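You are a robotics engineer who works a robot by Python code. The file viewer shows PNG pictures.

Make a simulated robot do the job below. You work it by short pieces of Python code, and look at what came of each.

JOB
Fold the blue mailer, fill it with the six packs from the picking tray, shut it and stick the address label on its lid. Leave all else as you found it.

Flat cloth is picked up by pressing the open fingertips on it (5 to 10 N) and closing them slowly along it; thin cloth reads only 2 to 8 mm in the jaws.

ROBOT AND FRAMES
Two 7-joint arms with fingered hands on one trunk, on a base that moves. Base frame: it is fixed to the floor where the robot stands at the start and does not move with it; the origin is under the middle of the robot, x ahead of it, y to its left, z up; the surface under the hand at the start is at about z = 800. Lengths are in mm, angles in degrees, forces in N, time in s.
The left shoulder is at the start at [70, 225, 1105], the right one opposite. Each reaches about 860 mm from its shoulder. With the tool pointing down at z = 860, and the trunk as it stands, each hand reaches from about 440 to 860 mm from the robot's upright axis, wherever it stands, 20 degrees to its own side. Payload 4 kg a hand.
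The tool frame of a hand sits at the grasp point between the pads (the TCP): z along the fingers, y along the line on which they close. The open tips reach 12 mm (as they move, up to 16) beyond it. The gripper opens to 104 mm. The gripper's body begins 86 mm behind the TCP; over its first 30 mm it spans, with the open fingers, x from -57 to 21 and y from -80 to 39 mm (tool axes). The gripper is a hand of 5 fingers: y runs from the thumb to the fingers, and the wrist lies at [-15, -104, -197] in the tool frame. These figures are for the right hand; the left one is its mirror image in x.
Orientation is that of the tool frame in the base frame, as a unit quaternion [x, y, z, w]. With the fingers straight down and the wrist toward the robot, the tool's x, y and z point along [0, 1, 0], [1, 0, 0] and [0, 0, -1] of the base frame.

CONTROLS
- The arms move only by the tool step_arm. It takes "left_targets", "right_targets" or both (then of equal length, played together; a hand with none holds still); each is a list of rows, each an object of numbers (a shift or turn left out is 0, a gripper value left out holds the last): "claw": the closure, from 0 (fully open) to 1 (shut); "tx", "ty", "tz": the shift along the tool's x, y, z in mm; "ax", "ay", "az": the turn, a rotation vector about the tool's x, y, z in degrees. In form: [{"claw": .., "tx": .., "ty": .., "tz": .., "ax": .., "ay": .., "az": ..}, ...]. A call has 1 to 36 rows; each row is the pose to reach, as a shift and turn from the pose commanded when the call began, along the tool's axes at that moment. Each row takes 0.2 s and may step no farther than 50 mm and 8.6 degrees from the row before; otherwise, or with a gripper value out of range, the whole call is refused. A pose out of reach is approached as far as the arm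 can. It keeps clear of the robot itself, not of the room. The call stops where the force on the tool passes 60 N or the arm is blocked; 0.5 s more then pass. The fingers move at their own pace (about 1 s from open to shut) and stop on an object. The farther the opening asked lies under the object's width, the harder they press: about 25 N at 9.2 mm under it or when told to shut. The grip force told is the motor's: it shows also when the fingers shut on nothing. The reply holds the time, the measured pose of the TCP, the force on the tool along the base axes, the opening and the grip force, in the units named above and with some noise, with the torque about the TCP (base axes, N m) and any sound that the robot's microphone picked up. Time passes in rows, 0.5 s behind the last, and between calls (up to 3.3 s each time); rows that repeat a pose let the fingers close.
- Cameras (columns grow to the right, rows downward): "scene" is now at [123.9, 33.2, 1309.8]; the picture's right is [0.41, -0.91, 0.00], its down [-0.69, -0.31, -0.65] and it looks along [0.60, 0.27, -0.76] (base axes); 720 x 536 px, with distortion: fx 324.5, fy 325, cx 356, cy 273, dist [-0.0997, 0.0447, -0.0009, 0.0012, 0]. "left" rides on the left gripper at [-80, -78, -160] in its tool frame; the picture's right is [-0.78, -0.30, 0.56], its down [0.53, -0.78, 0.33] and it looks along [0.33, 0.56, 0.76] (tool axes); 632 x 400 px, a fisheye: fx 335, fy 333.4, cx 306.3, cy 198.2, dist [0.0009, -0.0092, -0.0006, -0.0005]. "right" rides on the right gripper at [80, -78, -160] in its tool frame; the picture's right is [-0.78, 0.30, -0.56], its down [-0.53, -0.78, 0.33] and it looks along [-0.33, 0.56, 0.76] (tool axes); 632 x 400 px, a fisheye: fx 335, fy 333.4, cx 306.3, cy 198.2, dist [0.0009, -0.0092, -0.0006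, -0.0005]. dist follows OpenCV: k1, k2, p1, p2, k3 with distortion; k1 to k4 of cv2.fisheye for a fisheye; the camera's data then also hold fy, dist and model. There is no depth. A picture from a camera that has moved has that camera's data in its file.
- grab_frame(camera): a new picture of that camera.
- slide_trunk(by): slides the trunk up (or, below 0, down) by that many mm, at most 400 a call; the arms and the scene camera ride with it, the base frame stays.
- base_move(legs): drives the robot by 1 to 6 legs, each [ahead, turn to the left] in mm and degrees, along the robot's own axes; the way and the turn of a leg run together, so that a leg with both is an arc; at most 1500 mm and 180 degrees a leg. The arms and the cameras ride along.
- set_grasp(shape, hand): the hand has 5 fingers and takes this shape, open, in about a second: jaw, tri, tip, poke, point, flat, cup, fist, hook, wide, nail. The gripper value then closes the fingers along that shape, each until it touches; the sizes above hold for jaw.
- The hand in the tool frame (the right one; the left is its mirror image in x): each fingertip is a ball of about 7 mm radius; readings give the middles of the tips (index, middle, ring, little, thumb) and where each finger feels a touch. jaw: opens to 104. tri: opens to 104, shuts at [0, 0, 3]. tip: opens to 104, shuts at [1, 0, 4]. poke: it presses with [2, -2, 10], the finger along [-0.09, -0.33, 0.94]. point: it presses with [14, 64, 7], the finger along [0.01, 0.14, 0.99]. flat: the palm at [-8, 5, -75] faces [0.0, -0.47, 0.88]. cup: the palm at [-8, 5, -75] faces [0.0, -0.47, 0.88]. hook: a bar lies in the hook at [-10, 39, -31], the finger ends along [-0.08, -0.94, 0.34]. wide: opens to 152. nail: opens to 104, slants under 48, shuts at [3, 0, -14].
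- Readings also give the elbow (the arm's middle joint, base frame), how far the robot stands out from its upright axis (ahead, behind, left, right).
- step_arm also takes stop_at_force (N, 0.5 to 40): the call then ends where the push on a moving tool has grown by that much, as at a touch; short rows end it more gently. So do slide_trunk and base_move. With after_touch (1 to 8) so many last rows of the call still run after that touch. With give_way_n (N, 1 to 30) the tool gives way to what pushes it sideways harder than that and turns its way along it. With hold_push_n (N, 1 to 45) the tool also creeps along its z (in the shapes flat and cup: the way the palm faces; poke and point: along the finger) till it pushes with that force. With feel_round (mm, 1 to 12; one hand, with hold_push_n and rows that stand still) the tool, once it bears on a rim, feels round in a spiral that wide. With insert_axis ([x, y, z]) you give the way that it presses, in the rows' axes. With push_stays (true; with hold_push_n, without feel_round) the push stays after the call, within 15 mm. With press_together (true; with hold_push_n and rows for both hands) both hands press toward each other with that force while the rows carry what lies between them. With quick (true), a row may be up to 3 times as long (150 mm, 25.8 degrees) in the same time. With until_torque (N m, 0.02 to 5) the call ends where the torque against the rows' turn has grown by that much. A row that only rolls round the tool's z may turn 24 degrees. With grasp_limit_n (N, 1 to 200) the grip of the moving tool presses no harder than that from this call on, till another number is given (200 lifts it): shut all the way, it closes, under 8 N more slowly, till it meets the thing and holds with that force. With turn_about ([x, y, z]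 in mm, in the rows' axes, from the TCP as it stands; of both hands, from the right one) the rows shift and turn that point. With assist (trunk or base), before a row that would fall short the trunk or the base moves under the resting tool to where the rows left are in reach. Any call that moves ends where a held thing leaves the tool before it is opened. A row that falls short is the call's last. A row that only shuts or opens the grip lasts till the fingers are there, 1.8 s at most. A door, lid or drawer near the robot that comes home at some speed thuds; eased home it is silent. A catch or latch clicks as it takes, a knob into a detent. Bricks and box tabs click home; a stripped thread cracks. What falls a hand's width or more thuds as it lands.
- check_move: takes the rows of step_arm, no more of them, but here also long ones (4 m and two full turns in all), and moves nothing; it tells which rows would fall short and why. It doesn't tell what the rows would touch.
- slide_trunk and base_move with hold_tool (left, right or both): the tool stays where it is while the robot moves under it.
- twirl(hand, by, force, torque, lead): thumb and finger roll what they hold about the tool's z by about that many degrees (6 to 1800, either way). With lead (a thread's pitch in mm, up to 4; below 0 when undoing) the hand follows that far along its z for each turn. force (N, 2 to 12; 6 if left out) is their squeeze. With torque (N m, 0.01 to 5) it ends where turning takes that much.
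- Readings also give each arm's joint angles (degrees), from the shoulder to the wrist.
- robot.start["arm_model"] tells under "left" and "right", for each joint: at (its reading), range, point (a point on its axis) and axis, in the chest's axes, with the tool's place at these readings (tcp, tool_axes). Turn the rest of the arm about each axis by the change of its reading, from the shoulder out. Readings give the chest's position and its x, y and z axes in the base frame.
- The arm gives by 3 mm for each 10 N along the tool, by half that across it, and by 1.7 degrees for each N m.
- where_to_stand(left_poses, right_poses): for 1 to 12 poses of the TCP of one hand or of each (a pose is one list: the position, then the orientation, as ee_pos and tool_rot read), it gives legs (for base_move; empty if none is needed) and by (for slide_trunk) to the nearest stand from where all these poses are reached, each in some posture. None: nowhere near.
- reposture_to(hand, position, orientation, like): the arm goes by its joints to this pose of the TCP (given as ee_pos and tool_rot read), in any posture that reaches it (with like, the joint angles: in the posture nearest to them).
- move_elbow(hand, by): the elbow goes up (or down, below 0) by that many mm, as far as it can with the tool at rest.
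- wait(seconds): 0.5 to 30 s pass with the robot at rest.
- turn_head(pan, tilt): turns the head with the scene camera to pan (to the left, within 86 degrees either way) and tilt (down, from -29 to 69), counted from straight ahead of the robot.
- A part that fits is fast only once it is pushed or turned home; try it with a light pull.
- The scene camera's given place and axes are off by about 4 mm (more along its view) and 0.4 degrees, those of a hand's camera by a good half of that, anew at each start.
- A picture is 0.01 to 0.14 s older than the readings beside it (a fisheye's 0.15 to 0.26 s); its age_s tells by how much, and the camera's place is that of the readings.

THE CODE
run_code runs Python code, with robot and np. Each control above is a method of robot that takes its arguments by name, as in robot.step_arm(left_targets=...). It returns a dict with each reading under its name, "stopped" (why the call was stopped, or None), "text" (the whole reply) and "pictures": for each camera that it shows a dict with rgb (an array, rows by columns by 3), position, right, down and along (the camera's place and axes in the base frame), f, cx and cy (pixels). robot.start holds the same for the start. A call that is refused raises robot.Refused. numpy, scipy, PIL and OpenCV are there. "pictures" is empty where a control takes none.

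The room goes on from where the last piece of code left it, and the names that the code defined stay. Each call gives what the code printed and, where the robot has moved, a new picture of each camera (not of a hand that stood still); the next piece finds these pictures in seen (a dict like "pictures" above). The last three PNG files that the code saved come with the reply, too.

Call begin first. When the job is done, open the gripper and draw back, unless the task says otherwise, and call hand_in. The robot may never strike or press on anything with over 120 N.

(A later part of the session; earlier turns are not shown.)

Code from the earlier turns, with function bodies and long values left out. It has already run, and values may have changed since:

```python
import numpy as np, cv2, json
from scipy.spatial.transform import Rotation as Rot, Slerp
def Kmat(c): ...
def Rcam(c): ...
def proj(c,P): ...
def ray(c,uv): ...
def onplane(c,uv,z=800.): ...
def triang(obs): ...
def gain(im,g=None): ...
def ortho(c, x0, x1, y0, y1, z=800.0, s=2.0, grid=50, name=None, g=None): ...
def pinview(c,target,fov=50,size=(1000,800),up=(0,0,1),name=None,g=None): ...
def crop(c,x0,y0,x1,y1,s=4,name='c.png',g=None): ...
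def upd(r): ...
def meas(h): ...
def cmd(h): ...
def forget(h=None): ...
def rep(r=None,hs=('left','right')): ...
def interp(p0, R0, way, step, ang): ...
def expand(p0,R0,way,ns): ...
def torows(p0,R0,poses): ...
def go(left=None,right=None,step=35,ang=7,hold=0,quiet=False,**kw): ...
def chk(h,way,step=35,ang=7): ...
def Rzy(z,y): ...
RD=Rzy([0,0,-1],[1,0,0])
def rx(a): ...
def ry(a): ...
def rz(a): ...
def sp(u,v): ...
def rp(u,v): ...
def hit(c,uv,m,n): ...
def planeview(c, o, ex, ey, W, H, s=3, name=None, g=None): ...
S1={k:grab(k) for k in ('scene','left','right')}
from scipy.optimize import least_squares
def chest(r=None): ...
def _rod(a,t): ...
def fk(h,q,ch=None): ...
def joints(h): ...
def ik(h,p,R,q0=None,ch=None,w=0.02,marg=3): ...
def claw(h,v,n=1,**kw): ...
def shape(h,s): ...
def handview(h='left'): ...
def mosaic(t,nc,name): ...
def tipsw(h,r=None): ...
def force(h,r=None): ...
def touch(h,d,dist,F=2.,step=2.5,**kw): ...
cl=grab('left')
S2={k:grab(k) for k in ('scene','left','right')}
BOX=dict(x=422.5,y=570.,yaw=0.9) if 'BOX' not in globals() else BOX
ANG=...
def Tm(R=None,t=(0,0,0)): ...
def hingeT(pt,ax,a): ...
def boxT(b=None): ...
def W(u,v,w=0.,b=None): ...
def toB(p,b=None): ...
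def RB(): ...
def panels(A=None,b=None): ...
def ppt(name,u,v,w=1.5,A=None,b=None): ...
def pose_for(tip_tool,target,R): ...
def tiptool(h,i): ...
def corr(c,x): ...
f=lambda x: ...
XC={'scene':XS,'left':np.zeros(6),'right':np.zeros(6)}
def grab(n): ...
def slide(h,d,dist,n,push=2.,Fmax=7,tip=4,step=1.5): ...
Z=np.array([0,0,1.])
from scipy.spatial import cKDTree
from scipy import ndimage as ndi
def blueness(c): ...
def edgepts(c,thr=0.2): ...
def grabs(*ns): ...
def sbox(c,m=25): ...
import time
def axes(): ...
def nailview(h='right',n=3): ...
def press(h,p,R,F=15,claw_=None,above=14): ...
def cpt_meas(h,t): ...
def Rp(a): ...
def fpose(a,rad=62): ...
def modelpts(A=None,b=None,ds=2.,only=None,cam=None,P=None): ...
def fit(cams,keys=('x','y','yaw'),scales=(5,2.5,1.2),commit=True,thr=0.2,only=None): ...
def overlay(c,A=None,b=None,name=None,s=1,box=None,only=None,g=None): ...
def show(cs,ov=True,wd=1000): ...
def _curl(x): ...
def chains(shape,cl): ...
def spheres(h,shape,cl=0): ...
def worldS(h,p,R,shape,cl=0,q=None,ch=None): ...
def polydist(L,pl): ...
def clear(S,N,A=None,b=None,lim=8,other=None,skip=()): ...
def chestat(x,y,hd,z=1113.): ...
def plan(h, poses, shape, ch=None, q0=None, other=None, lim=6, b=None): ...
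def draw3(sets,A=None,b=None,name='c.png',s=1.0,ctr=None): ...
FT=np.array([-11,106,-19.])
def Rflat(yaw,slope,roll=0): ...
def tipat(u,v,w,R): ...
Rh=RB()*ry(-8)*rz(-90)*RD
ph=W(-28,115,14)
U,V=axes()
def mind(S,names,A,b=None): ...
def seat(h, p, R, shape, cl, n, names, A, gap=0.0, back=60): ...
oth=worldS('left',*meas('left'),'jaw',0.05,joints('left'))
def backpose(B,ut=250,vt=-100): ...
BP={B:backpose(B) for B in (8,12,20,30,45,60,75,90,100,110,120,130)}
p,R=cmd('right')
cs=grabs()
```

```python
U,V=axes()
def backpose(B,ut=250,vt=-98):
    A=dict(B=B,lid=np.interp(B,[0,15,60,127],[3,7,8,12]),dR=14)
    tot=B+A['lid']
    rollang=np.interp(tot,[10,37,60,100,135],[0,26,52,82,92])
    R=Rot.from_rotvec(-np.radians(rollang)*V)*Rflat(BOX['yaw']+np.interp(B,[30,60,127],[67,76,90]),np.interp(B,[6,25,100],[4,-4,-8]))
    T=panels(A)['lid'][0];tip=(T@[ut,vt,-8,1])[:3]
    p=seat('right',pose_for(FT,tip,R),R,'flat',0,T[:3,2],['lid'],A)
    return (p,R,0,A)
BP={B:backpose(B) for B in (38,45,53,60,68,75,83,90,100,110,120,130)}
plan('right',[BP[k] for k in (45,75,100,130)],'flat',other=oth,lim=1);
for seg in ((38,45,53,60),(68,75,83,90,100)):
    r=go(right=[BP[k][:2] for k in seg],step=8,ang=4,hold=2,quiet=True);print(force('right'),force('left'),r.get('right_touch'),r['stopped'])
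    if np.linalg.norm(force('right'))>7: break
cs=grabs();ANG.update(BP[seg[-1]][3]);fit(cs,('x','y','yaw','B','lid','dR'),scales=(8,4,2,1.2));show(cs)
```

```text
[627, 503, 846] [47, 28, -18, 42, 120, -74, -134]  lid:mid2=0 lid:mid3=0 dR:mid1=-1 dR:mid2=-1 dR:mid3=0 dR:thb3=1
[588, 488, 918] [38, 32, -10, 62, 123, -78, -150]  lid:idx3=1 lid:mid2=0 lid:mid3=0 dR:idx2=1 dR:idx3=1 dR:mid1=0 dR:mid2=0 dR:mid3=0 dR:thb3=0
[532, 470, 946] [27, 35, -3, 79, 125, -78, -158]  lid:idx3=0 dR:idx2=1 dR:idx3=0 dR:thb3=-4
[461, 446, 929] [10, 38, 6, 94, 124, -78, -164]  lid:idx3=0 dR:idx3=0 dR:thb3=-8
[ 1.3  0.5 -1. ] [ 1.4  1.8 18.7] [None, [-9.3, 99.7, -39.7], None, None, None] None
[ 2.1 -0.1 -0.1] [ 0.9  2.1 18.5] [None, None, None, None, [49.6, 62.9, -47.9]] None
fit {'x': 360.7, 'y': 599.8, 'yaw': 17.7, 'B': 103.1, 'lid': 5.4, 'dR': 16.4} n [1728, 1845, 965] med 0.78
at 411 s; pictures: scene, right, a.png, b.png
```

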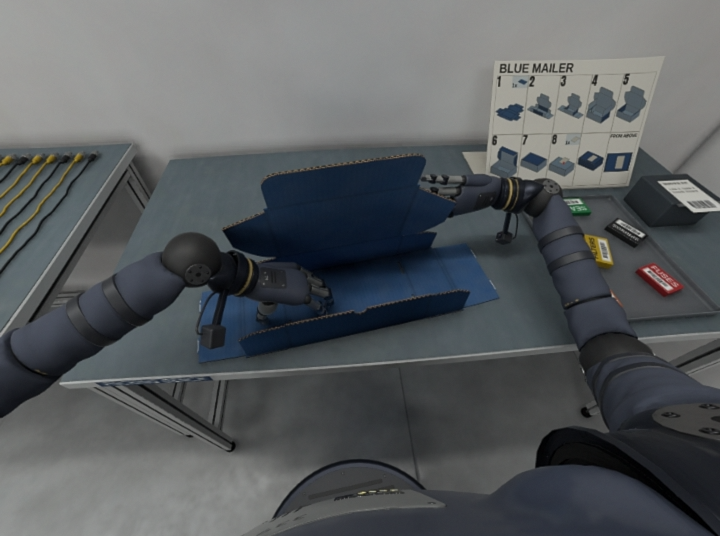

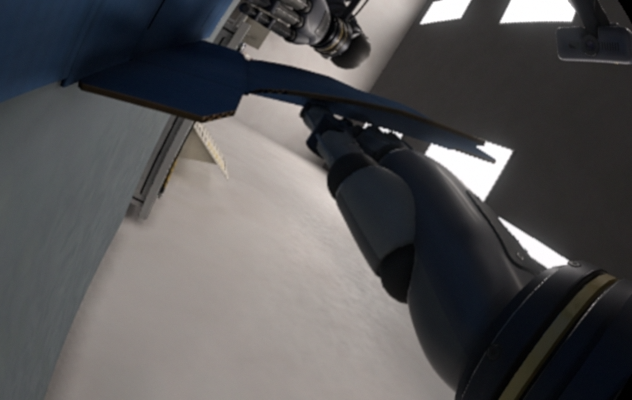

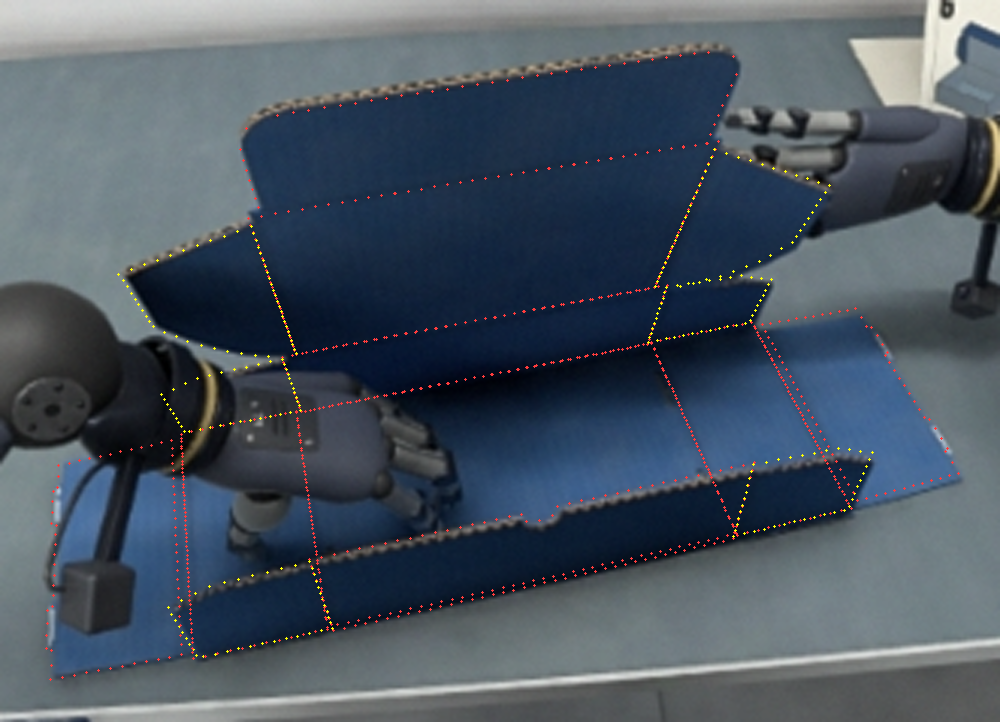

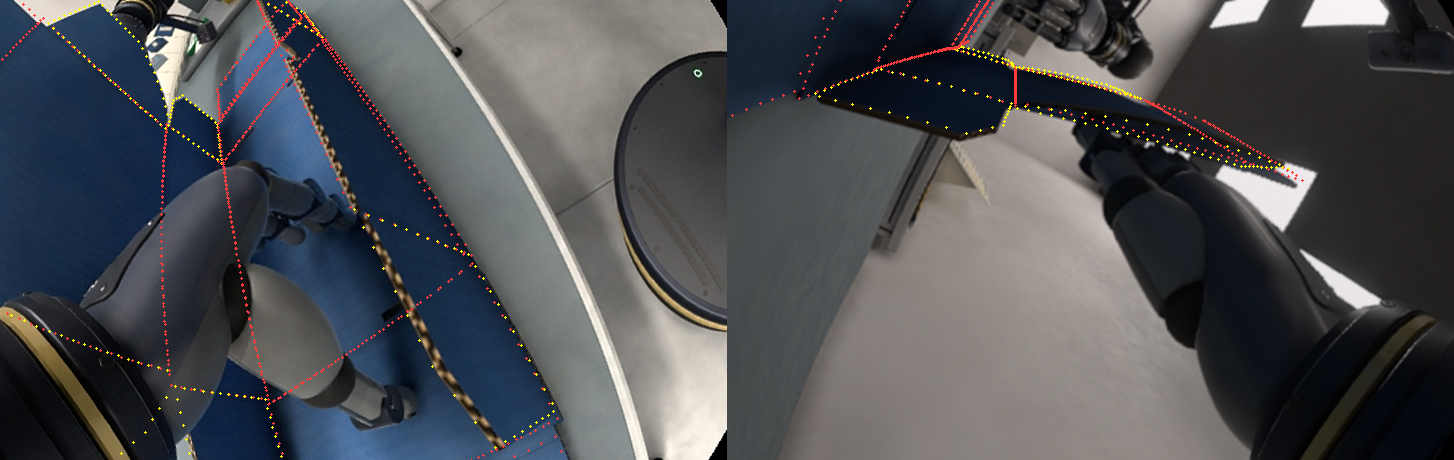

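```python
r=go(right=[BP[k][:2] for k in (90,83,75,68,60)],step=10,ang=4,hold=3,quiet=True);print(force('right'),r.get('right_touch'))
cs=grabs();ANG.update(B=68,lid=0,dR=5);fit(cs,('x','y','yaw','B','lid','dR','F'),scales=(8,4,2,1.2))
U,V=axes()
Rh=RB()*ry(-6)*rz(-90)*RD;ph=W(-35,222,14)
plan('left',[(ph,Rh,.1,dict(B=130,lid=10))],'jaw',lim=12)
forget('left');p,R=meas('left')
r=go(left=[(p+Z*18,R),(ph+Z*18,Rh,.12)],step=12,quiet=True)
r=go(left=[(ph-Z*4,Rh)],step=3,stop_at_force=3,quiet=True)
r=go(left=[cmd('left')],hold=6,hold_push_n=20,push_stays=True,insert_axis=Rh.inv().apply(-Z).tolist())
print(toB(tipsw('left')))
cs=grabs();fit(cs,('x','y','yaw','B','lid','dR','F'));show(cs)
```

```text
[ 0.1 -0.1 -0.1] None
fit {'x': 360.9, 'y': 596.5, 'yaw': 17.9, 'B': 66.7, 'lid': 0.4, 'dR': 16.3, 'F': 90.0} n [1908, 1822, 722] med 0.89
[259, 797, 814] [50, 57, -62, 119, 85, -60, -37]  sL:idx2=11 sL:idx3=0 sL:mid3=1 sL:rng3=7 iL:thb3=1 dL:lit1=10 dL:palm=4 dL:rng1=6 table:idx3=3 table:mid3=4 table:rng3=10 table:thb3=4
t=423.1 stopped=stopped in row 6 (left hand): the force on the tool changed by as much as was asked; the commanded pose now lies on the row's line, as far along as the tool got
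  left p=[257.1 798.1 815. ] F=[-0.2  0.8  1. ] w=91.9 g=0.1
  | left_touch: [[-7.1, 53.3, 10.1], [7.2, 54.3, 11.6], -, -, -]
  | left joints allow a turn about the tool's z of: [180.0, -110.0]
  | stopped in row 6 (left hand): the force on the tool changed by as much as was asked; the commanded pose now lies on the row's line, as far along as the tool got
t=424.9 stopped=None
  left p=[257.1 798.2 814.5] F=[-4.4  2.3 20.2] w=92.0 g=0.0
  | left_mean force: [-2.64, 2.58, 16.03]
  | left_still pressing with: 20
  | left_touch: [[-6.3, 51.7, 9.7], [7.5, 53.3, 11.5], -, -, [-0.5, -53.6, 9.9]]
  | right_mean force: [0.0, 0.2, -0.07]
  | left joints allow a turn about the tool's z of: [180.0, -110.0]
[[-41.7 172.1  10.2]
 [-24.8 171.7  11.7]
 [ -9.4 169.7  17.9]
 [  4.4 170.4  35.8]
 [-36.7 279.4  10.4]]
fit {'x': 361.2, 'y': 596.9, 'yaw': 17.9, 'B': 66.7, 'lid': 0.2, 'dR': 16.6, 'F': 92.9} n [1783, 1621, 686] med 0.83
at 425 s; pictures: scene, right, left, a.png, b.png
```

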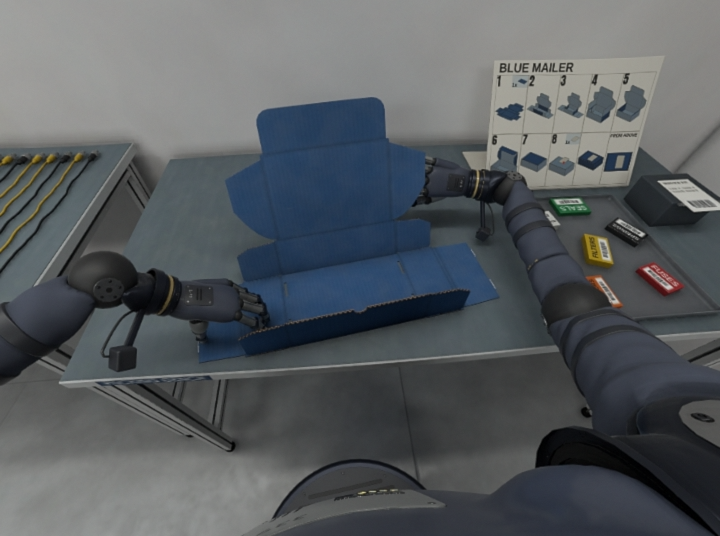

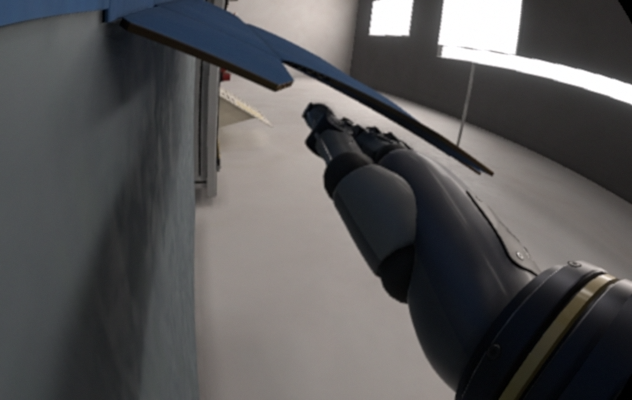

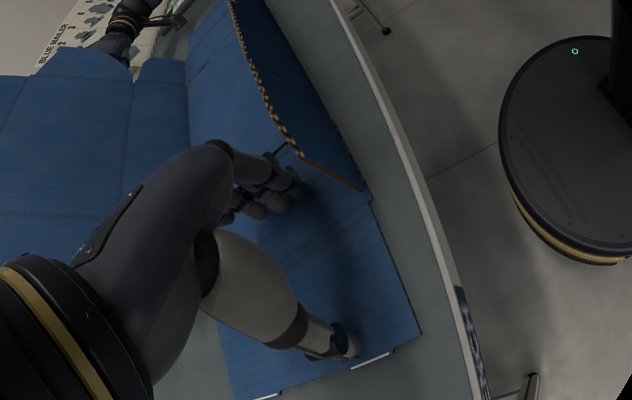

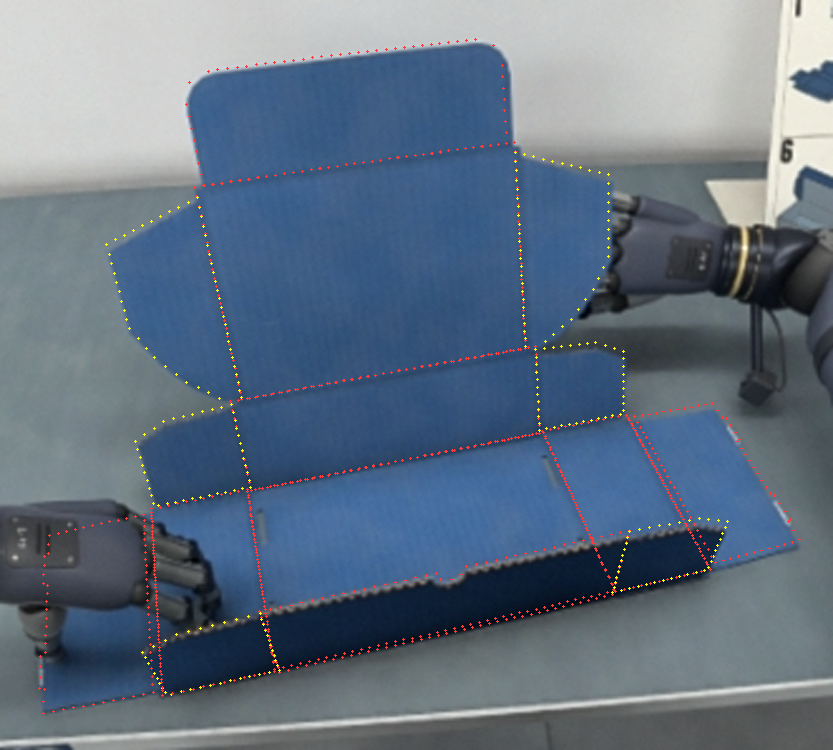

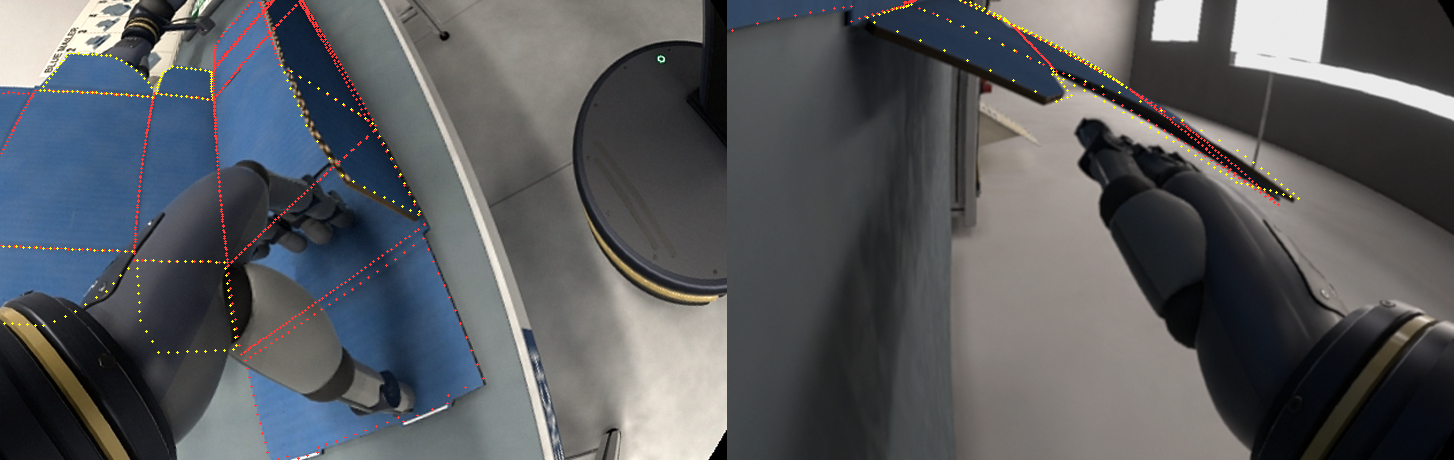

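```python
U,V=axes()
def backpose(B,ut=245,vt=-90):
    A=dict(B=B,lid=np.interp(B,[67,100,127],[0,6,8]),dR=10)
    tot=B+A['lid']
    rollang=np.interp(tot,[60,100,135],[52,82,92])
    R=Rot.from_rotvec(-np.radians(rollang)*V)*Rflat(BOX['yaw']+np.interp(B,[60,127],[76,90]),np.interp(B,[60,110],[-7,-16]))
    T=panels(A)['lid'][0];tip=(T@[ut,vt,-8,1])[:3]
    p=seat('right',pose_for(FT,tip,R),R,'flat',0,T[:3,2],['lid'],A)
    return (p,R,0,A)
BP={B:backpose(B) for B in (64,75,83,90,100,110,120,130)}
oth=worldS('left',*meas('left'),'jaw',0.1,joints('left'))
plan('right',[BP[k] for k in (64,100,120,130)],'flat',other=oth,lim=3);
r=go(right=[BP[k][:2] for k in (64,75,83,90,100,110,120)],step=8,ang=4,hold=2,quiet=True);print(force('right'),force('left'),r.get('right_touch'),r['stopped'])
cs=grabs();ANG.update(BP[120][3]);fit(cs,('x','y','yaw','B','lid','dR'),scales=(8,4,2,1.2));show(cs)
```

```text
[612, 509, 878] [47, 28, -18, 45, 122, -79, -143]  lid:idx2=3 lid:mid2=0 lid:mid3=1 dR:idx1=3 dR:idx2=3 dR:mid1=-1 dR:mid2=-1 dR:palm=1 dR:thb3=2
[540, 493, 940] [35, 33, -9, 68, 126, -86, -161]  lid:idx2=0 lid:idx3=0 lid:mid2=2 lid:mid3=2 dR:idx1=3 dR:idx2=0 dR:idx3=0 dR:mid1=3 dR:mid2=2 dR:thb3=-3
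[494, 479, 937] [27, 36, -5, 79, 126, -86, -165]  lid:idx2=1 lid:idx3=0 dR:idx2=1 dR:idx3=1 dR:thb3=-8
[473, 472, 928] [22, 37, -3, 84, 126, -85, -167]  lid:idx2=1 lid:idx3=0 dR:idx2=1 dR:idx3=1 dR:thb2=2 dR:thb3=-8
[1.3 0.7 1.2] [-2.4  1.4 18.7] [None, None, None, None, [47.1, 62.7, -47.7]] None
fit {'x': 359.8, 'y': 599.4, 'yaw': 17.8, 'B': 123.0, 'lid': 6.3, 'dR': 7.8} n [1350, 1640, 1108] med 0.89
at 430 s; pictures: scene, right, a.png, b.png
```

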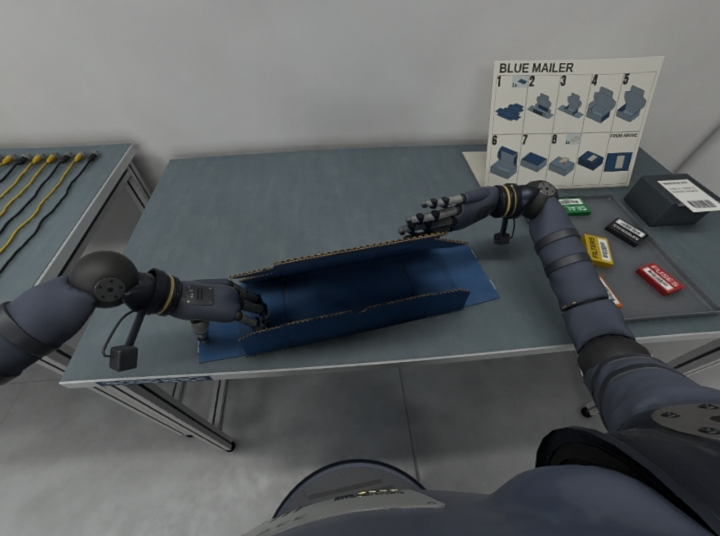

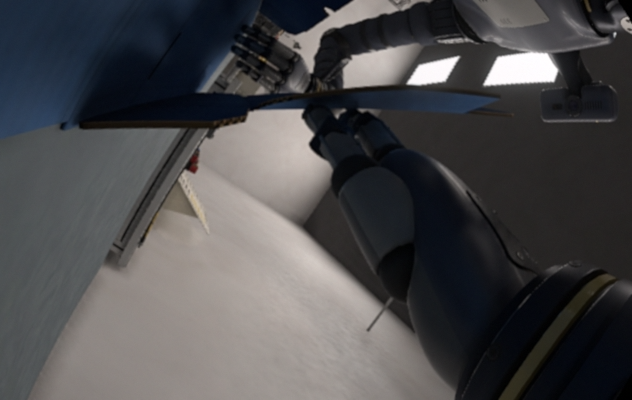

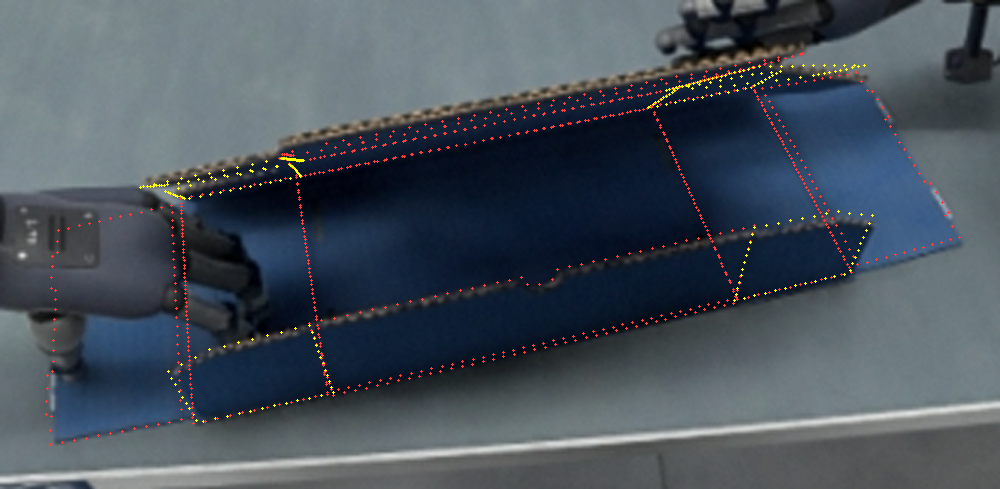

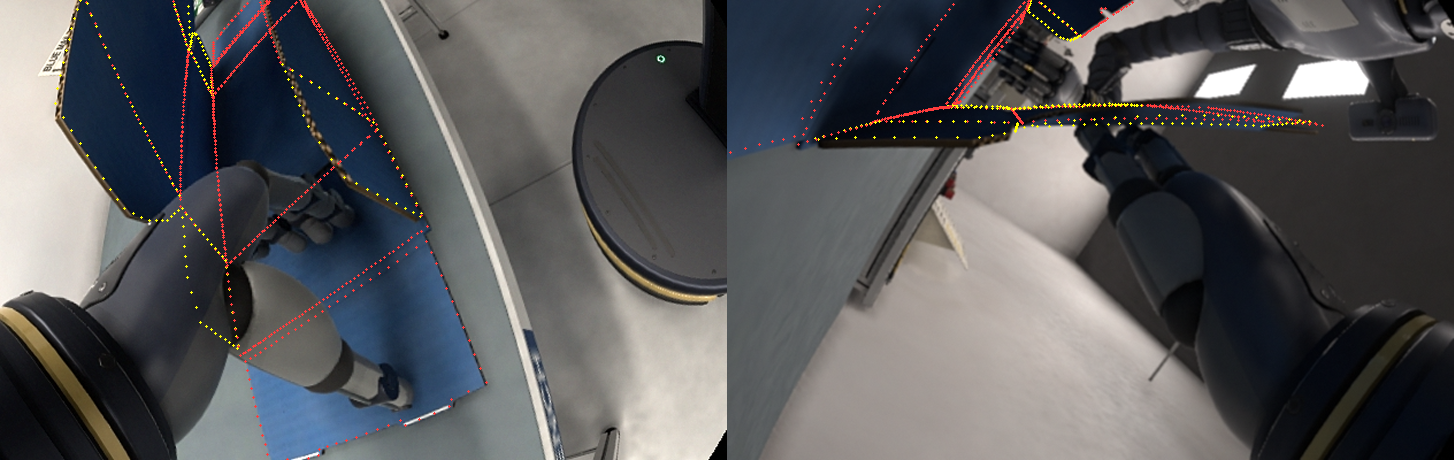

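```python
BP[124]=backpose(124)
r=go(right=[BP[124][:2]],step=4,hold=2,quiet=True)
r=go(right=[BP[k][:2] for k in (120,110,100,90,83,75)],step=8,ang=4,hold=4,quiet=True);print(force('right'),r.get('right_touch'))
cs=grabs();ANG.update(B=87,lid=0,dR=8);fit(cs,('x','y','yaw','B','lid','dR','F'),scales=(8,4,2,1.2));show(cs)
```

```text
[-0.1  0.2 -0. ] None
fit {'x': 360.2, 'y': 599.9, 'yaw': 17.8, 'B': 92.1, 'lid': 2.8, 'dR': 13.6, 'F': 92.7} n [1771, 1748, 350] med 0.81
at 437 s; pictures: scene, right, a.png, b.png
```

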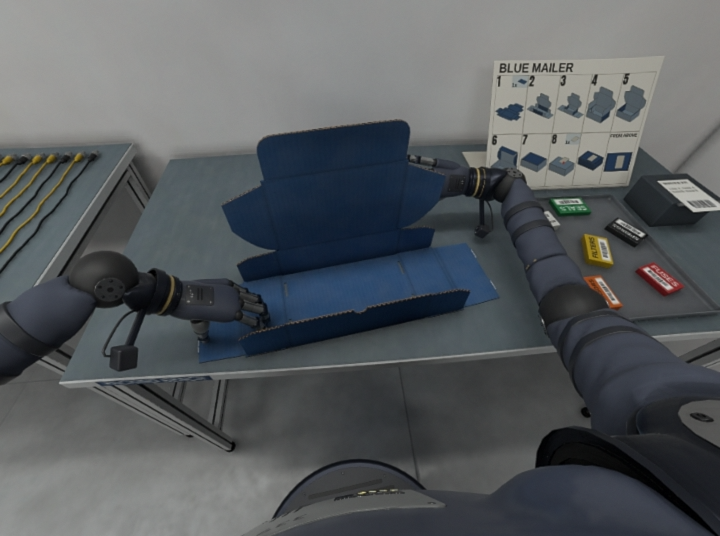

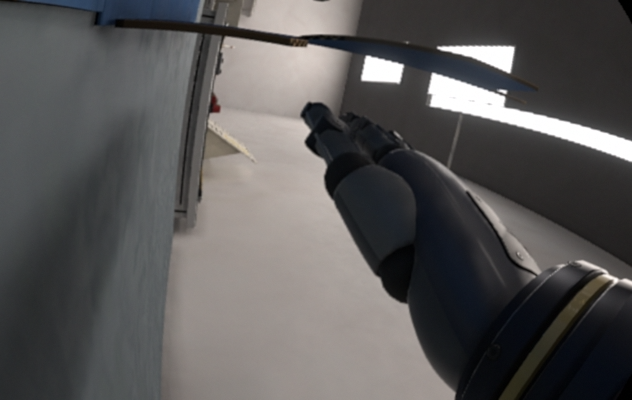

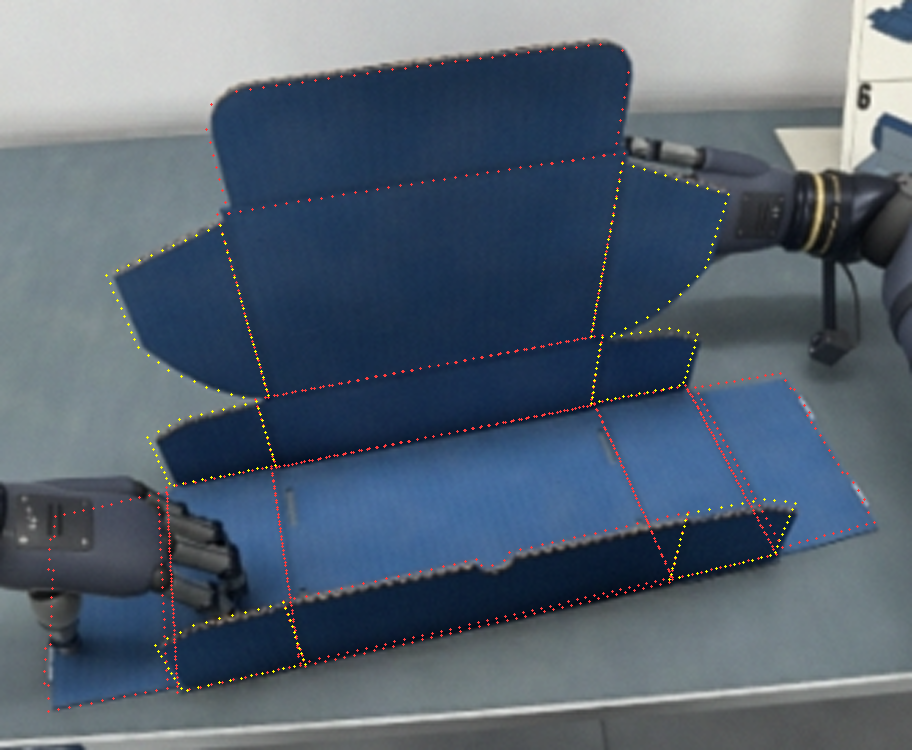

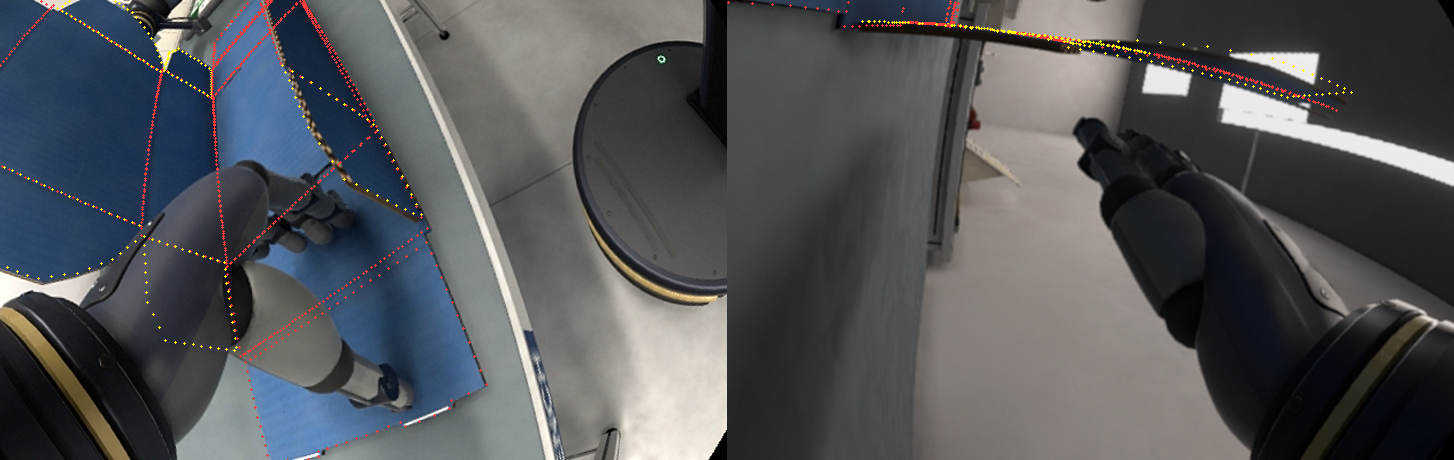

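```python
U,V=axes()
p,R=cmd('right')
Rr=rz(BOX['yaw']+75)*ry(-20)*RD
r=go(right=[(p-V*110+Z*20,R),(W(60,-300,150),Rr)],step=25,quiet=True)
forget('left');p,R=meas('left')
r=go(left=[(p+Z*50+V*10,R),(W(0,300,150),rz(BOX['yaw']-70)*ry(-15)*RD)],step=25,quiet=True)
shape('right','fist');shape('left','fist')
VIEWS=[]
def raw(n): return robot.grab_frame(camera=n)['pictures'][n]
for (u,v,w,yaw,pit) in [(60,290,140,85,-22),(10,260,130,95,-15),(110,280,170,100,-20),(-60,230,170,55,-10),(-130,170,170,40,-10),(20,300,110,70,-28)]:
    wl=[(W(u,v,w),rz(BOX['yaw']-yaw)*ry(pit)*RD)];wr=[(W(u,-v,w),rz(BOX['yaw']+yaw)*ry(pit)*RD)]
    ok={}
    for h,ww in(('left',wl),('right',wr)):
        q,e=ik(h,*ww[0]);c=clear(*worldS(h,*ww[0],'fist',0,q),lim=20)
        if e<1 and not c: ok[h]=ww
        else: print(h,u,v,'skip',round(e),c)
    if ok:
        r=go(**ok,step=30,hold=5,quiet=True)
        for h in ok: VIEWS.append((h,raw(h)))
        VIEWS.append(('scene',raw('scene')))
print([v[0] for v in VIEWS])
mosaic([cv2.resize(overlay(c),None,fx=.72,fy=.72,interpolation=cv2.INTER_AREA) for h,c in VIEWS if h!='scene'],3,'a.png')
```

```text
right 110 280 skip 2 
left -130 170 skip 55 
right -130 170 skip 15 
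['left', 'right', 'scene', 'left', 'right', 'scene', 'left', 'scene', 'left', 'right', 'scene', 'left', 'right', 'scene']
at 456 s; pictures: scene, right, left, a.png
```

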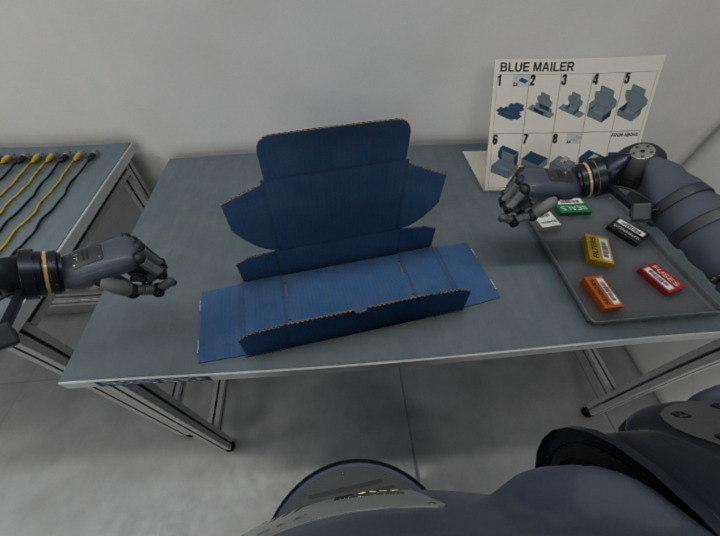

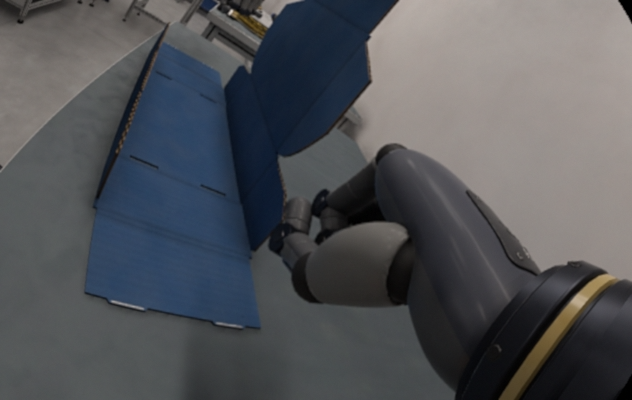

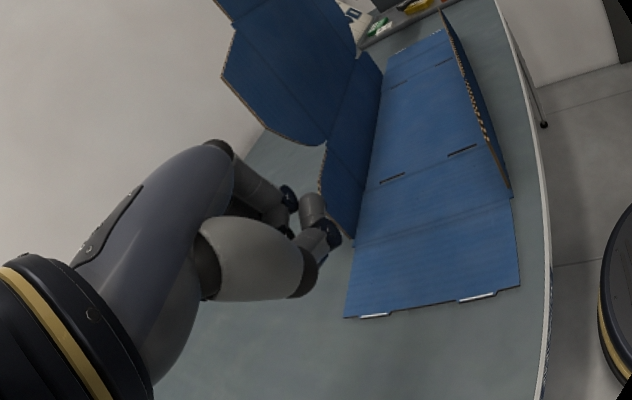

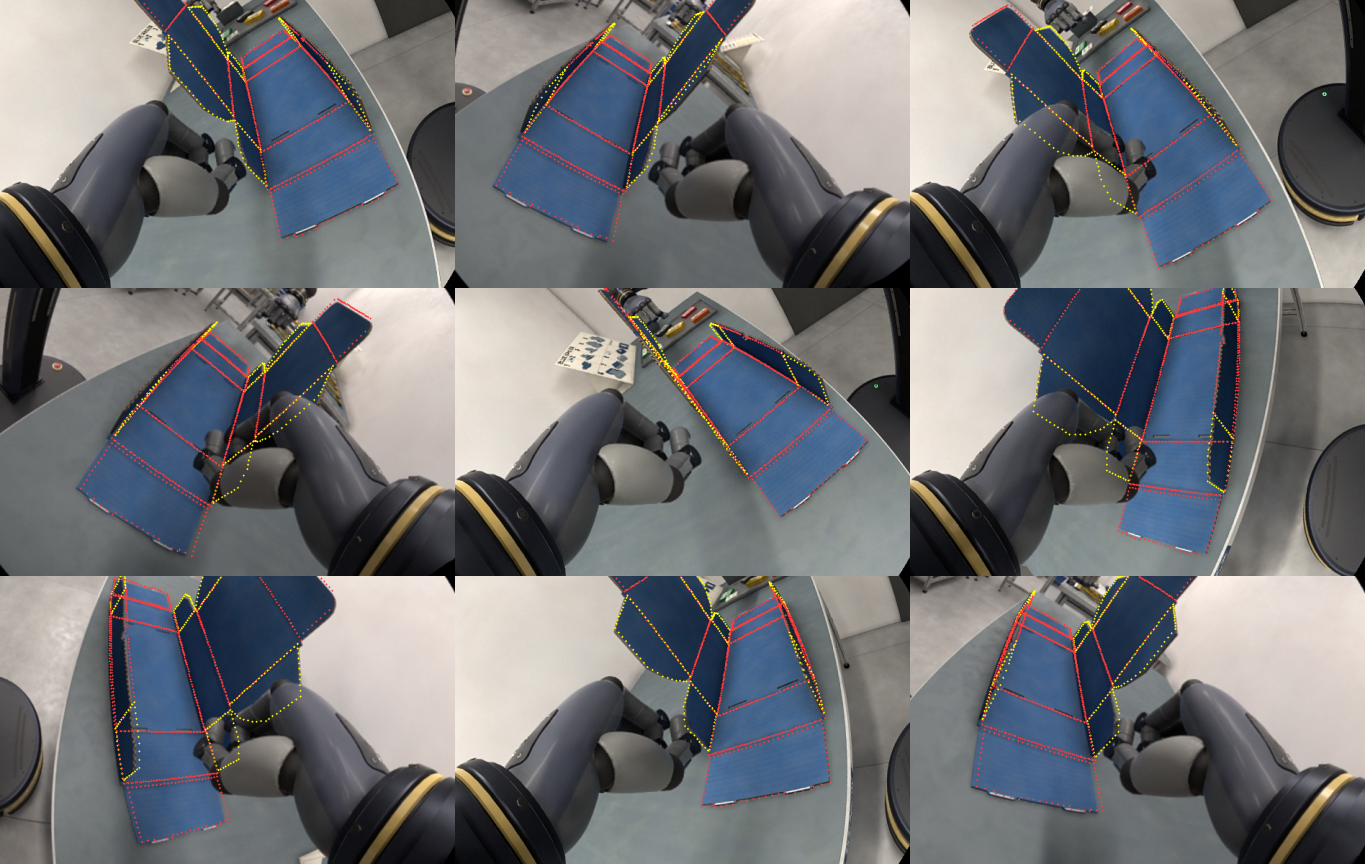

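```python
lib8=r'''
DIM=dict(a=80.7,b=126.,e=122.7,hF=77.,hB=77.8,eL=77.3,e0=2.8,sH=77.5,sp=6.3,iH=74.7,sW=82.,iW0=78.,iW1=76.,lL=157.5,lW=114.,dW=67.,tL=70.,tW=108.,HZ=3.0) if 'DIM' not in globals() else DIM
def panels(A=None,b=None,D=None):
    A={**ANG,**(A or {})};T0=boxT(b);P={};D=D or DIM
    a,bb,e,hz=D['a'],D['b'],D['e'],D['HZ'];f=a+D['hF'];k=a+D['hB'];l=k+D['lL'];t=l+D['tL'];tw=D['tW'];lw=D['lW']
    P['base']=(T0,[(-a,-bb),(a,-bb),(a,bb),(-a,bb)])
    TF=T0@hingeT((-a,0,hz),(0,1,0),A['F']);P['F']=(TF,[(-a,-e),(-f,-e),(-f,-10),(-f+7.5,-7),(-f+10,0),(-f+7.5,7),(-f,10),(-f,e),(-a,e)])
    TB=T0@hingeT((a,0,hz),(0,-1,0),A['B']);P['B']=(TB,[(a,-e),(k,-e),(k,e),(a,e)])
    TL=TB@hingeT((k,0,hz),(0,-1,0),A['lid']);P['lid']=(TL,[(k,-lw),(l,-lw),(l,lw),(k,lw)])
    P['T']=(TL@hingeT((l,0,hz),(0,-1,0),A['T']),[(l,-tw),(t-18,-tw),(t-5,-tw+5),(t,-tw+18),(t,tw-18),(t-5,tw-5),(t-18,tw),(l,tw)])
    s1=bb+D['sH'];s2=s1+D['sp'];s3=s2+D['iH'];e1=e+D['eL'];e0=a+D['e0'];dw=D['dW']
    for s,n in((1,'L'),(-1,'R')):
        m=lambda pts:[(x,s*c) for x,c in pts]
        E=[(e0,e),(e0,e1-3),(e0+3,e1),(f-16.7,e1),(f-4.7,e1-25),(f-1.7,e)]
        P['eF'+n]=(TF@hingeT((0,s*e,hz),(s,0,0),A['eF'+n]),m([(-x,c) for x,c in E]))
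        P['eB'+n]=(TB@hingeT((0,s*e,hz),(s,0,0),A['eB'+n]),m(E))
        Ts=T0@hingeT((0,s*bb,hz),(s,0,0),A['s'+n]);P['s'+n]=(Ts,m([(-D['sW'],bb),(-D['sW'],s1),(D['sW'],s1),(D['sW'],bb)]))
        w0,w1=D['iW0'],D['iW1']
        Tp=Ts@hingeT((0,s*s1,hz),(s,0,0),A['p'+n]);P['p'+n]=(Tp,m([(-w0,s1),(-w0,s2),(w0,s2),(w0,s1)]))
        P['i'+n]=(Tp@hingeT((0,s*s2,hz),(s,0,0),A['i'+n]),m([(-w0,s2),(-w1,s3),(-60,s3),(-58,s3+3),(-29,s3+3),(-27,s3),(27,s3),(29,s3+3),(58,s3+3),(60,s3),(w1,s3),(w0,s2)]))
        P['d'+n]=(TL@hingeT((0,s*lw,hz),(s,0,0),A['d'+n]),m([(k+1.5,lw),(k+4.5,lw+16),(k+21.5,lw+37),(k+44.5,lw+55),(k+69.5,lw+dw),(l-28,lw+dw),(l-7,lw)]))
    return P
_NS={}
def modelpts(A=None,b=None,ds=2.,only=None,cam=None,P=None):
    out=[]
    for k,(T,pl) in (P or panels(A,b)).items():
        if only and k not in only: continue
        w=1.5
        if cam is not None: w=3. if (np.asarray(cam['position'])-(T@[pl[0][0],pl[0][1],1.5,1])[:3])@T[:3,2]>0 else 0.
        key=(k,ds);pl=np.array(pl,float);n=len(pl)
        if key not in _NS:
            Ms=[]
            for i in range(n):
                t=np.linspace(0,1,max(2,int(np.linalg.norm(pl[(i+1)%n]-pl[i])/ds)));M=np.zeros((len(t),n));M[:,i]=1-t;M[:,(i+1)%n]=t;Ms.append(M)
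            _NS[key]=np.vstack(Ms)
        out.append(_NS[key]@(pl@T[:3,:2].T+w*T[:3,2]+T[:3,3]))
    return np.vstack(out)
def edgepts(c,thr=0.2):
    # boundary of the blue area, moved to where the colour is half way between the blue inside and what lies outside
    b,l=blueness(c);m=b>thr
    core=ndi.binary_opening(b>thr+0.06,iterations=2);m=m&ndi.binary_dilation(core,iterations=3)
    y,x=np.nonzero(m&~ndi.binary_erosion(m,border_value=1))
    g=cv2.GaussianBlur(m.astype(np.float32),(0,0),1.5);gy,gx=np.gradient(g);n=-np.c_[gx[y,x],gy[y,x]];nn=np.linalg.norm(n,axis=1);ok=nn>.12
    P=np.c_[x,y][ok].astype(float);n=n[ok]/nn[ok,None]
    f=cv2.GaussianBlur(c['rgb'].astype(np.float32),(0,0),0.5);ch=f[...,2]-f[...,0];lum=f.mean(2)
    ts=np.arange(-3,4.01,.5);Q=P[:,None]+ts[None,:,None]*n[:,None]
    C=ndi.map_coordinates(ch,[Q[...,1],Q[...,0]],order=1,mode='nearest');L=ndi.map_coordinates(lum,[Q[...,1],Q[...,0]],order=1,mode='nearest')
    ci=C[:,:2].mean(1);co=C[:,7:].min(1);h=(ci+co)/2
    j=np.argmax(C<h[:,None],axis=1);j=np.clip(j,1,len(ts)-1);r=np.arange(len(P))
    t=ts[j-1]+.5*np.clip((C[r,j-1]-h)/(C[r,j-1]-C[r,j]+1e-6),0,1)
    ok=(ci-co>12)&(t>-2.2)&(t<3)
    return (P+t[:,None]*n)[ok]
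'''
open('lib8.py','w').write(lib8); exec(lib8)
FLAT={k:0 for k in ANG}
sets=[('now',h,c) for h,c in VIEWS if h!='scene']+[('now','scene',VIEWS[2][1]),('now','scene',VIEWS[-1][1])]+[('flat',h,S[h]) for S in(S1,S2) for h in S]+[('flat','left',cl)]
EP=[edgepts(c)[::2] for _,_,c in sets]
akeys=['F','B','lid','T','dL','dR','eFL','eFR','eBL','eBR'];dkeys=list(DIM)
x0=np.r_[XC['scene'],np.zeros(12),BOX['x'],BOX['y'],BOX['yaw'],422.5,570,.9,[ANG[k] for k in akeys],[DIM[k] for k in dkeys]]
xp=x0.copy();xp[:6]=0
sig=np.r_[4,4,8,.4,.4,.4,[2.5,2.5,4,.25,.25,.25]*2,[50]*6,[30]*len(akeys),[1.5]*len(dkeys)]
def unp(x):
    X={'scene':x[:6],'left':x[6:12],'right':x[12:18]};D=dict(zip(dkeys,x[24+len(akeys):]))
    return X,{'now':panels(dict(zip(akeys,x[24:])),dict(x=x[18],y=x[19],yaw=x[20]),D),'flat':panels(FLAT,dict(x=x[21],y=x[22],yaw=x[23]),D)}
x=x0.copy();t0=time.time()
for sc in (3,2,1.5,1,1,.8):
    X,PS=unp(x);sel=[]
    for (k,h,c),e in zip(sets,EP):
        cc=corr(c,X[h]);uv=proj(cc,modelpts(P=PS[k],cam=cc));d,i=cKDTree(uv).query(e);ok=d<sc*2.5+1
        i=i[ok];t=uv[np.minimum(i+1,len(uv)-1)]-uv[np.maximum(i-1,0)];sel.append((e[ok],i,np.c_[-t[:,1],t[:,0]]/(np.linalg.norm(t,axis=1,keepdims=True)+1e-9),cc))
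    def f(x):
        X,PS=unp(x)
        return np.concatenate([np.clip(((proj(corr(c,X[h]),modelpts(P=PS[k],cam=cc)[i])-e)*nn).sum(1),-30,30) for (k,h,c),(e,i,nn,cc) in zip(sets,sel)]+[(x-xp)/sig*1.5])
    s=least_squares(f,x,loss='soft_l1',f_scale=sc*.6,max_nfev=4,x_scale=np.minimum(sig,2));x=s.x
    print(sc,len(s.fun),'med %.2f'%np.median(abs(s.fun)),'%.0fs'%(time.time()-t0))
print(np.round(x[:18].reshape(3,6),2).tolist(),np.round(x[18:24],1));print(dict(zip(akeys,np.round(x[24:],1).tolist())));print(dict(zip(dkeys,np.round(x[24+len(akeys):],1).tolist())))
xBA=x
```

```text
3 9795 med 0.77 2s
2 9832 med 0.56 3s
1.5 9774 med 0.49 5s
1 9604 med 0.45 7s
1 9542 med 0.43 8s
0.8 9226 med 0.39 10s
[[3.33, 3.22, -13.56, -0.37, 0.29, 0.42], [1.75, -1.81, -1.71, 0.27, 0.17, -0.14], [1.23, -1.44, -1.6, -0.1, -0.28, 0.22]] [358.2 597.5  17.6 422.8 571.7   1.3]
{'F': 90.0, 'B': 90.8, 'lid': 2.5, 'T': 0.8, 'dL': 1.5, 'dR': 10.7, 'eFL': -0.7, 'eFR': 0.4, 'eBL': 0.7, 'eBR': -0.1}
{'a': 81.4, 'b': 121.6, 'e': 124.3, 'hF': 76.7, 'hB': 81.9, 'eL': 75.8, 'e0': 3.9, 'sH': 83.2, 'sp': 6.3, 'iH': 72.8, 'sW': 82.4, 'iW0': 78.8, 'iW1': 75.5, 'lL': 154.6, 'lW': 115.6, 'dW': 66.5, 'tL': 71.3, 'tW': 109.1, 'HZ': 0.3}
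at 456 s; pictures: none, as the robot has not moved
```

```python
for k,v in dict(a=.1,b=.05,e=.1,hB=.1,sp=.05,sH=.1,HZ=.1,lW=.1).items(): sig[24+len(akeys)+dkeys.index(k)]=v
xp[24+len(akeys)+dkeys.index('HZ')]=2.0
sig[:18]*=.5
x=xBA.copy()
for sc in (2,1.5,1,1,.8,.8):
    X,PS=unp(x);sel=[]
    for (k,h,c),e in zip(sets,EP):
        cc=corr(c,X[h]);uv=proj(cc,modelpts(P=PS[k],cam=cc));d,i=cKDTree(uv).query(e);ok=d<sc*2.5+1
        i=i[ok];t=uv[np.minimum(i+1,len(uv)-1)]-uv[np.maximum(i-1,0)];sel.append((e[ok],i,np.c_[-t[:,1],t[:,0]]/(np.linalg.norm(t,axis=1,keepdims=True)+1e-9),cc))
    def f(x):
        X,PS=unp(x)
        r=np.concatenate([np.clip(((proj(corr(c,X[h]),modelpts(P=PS[k],cam=cc)[i])-e)*nn).sum(1),-30,30) for (k,h,c),(e,i,nn,cc) in zip(sets,sel)])
        k=sc*.6;r=np.sign(r)*k*np.sqrt(2*(np.sqrt(1+(r/k)**2)-1))
        return np.r_[r,(x-xp)/sig*1.5]
    s=least_squares(f,x,max_nfev=5,x_scale=np.minimum(sig,2));x=s.x
print('med %.2f'%np.median(abs(s.fun)))
print(np.round(x[:18].reshape(3,6),2).tolist(),np.round(x[18:24],1));print(dict(zip(akeys,np.round(x[24:],1).tolist())));print(dict(zip(dkeys,np.round(x[24+len(akeys):],1).tolist())))
XC={'scene':x[:6],'left':x[6:12],'right':x[12:18]};BOX.update(x=x[18],y=x[19],yaw=x[20]);ANG.update(dict(zip(akeys,x[24:].tolist())));DIM.update(dict(zip(dkeys,x[24+len(akeys):].tolist())))
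ims=[]
for i in (0,1):
    h,c=VIEWS[i];c=corr(c,XC[h]);pv=pinview(c,W(0,150 if h=='left' else -150,40),fov=55,size=(720,620));ims.append(overlay(pv))
mosaic(ims,2,'a.png')
```

```text
med 0.40
[[2.54, 1.41, -12.74, -0.21, 0.23, 0.39], [1.04, -1.31, -1.15, 0.2, 0.03, -0.09], [1.67, -1.45, -1.03, -0.06, -0.19, 0.14]] [358.3 597.6  17.5 422.8 571.8   1.3]
{'F': 90.7, 'B': 91.8, 'lid': 1.3, 'T': 0.9, 'dL': 1.3, 'dR': 10.2, 'eFL': -0.3, 'eFR': 0.8, 'eBL': 1.0, 'eBR': 0.2}
{'a': 80.9, 'b': 125.9, 'e': 122.7, 'hF': 76.8, 'hB': 77.9, 'eL': 77.2, 'e0': 4.2, 'sH': 77.5, 'sp': 6.3, 'iH': 73.9, 'sW': 82.3, 'iW0': 78.8, 'iW1': 75.4, 'lL': 157.1, 'lW': 113.9, 'dW': 67.5, 'tL': 70.7, 'tW': 108.9, 'HZ': 1.7}
at 456 s; pictures: a.png
```

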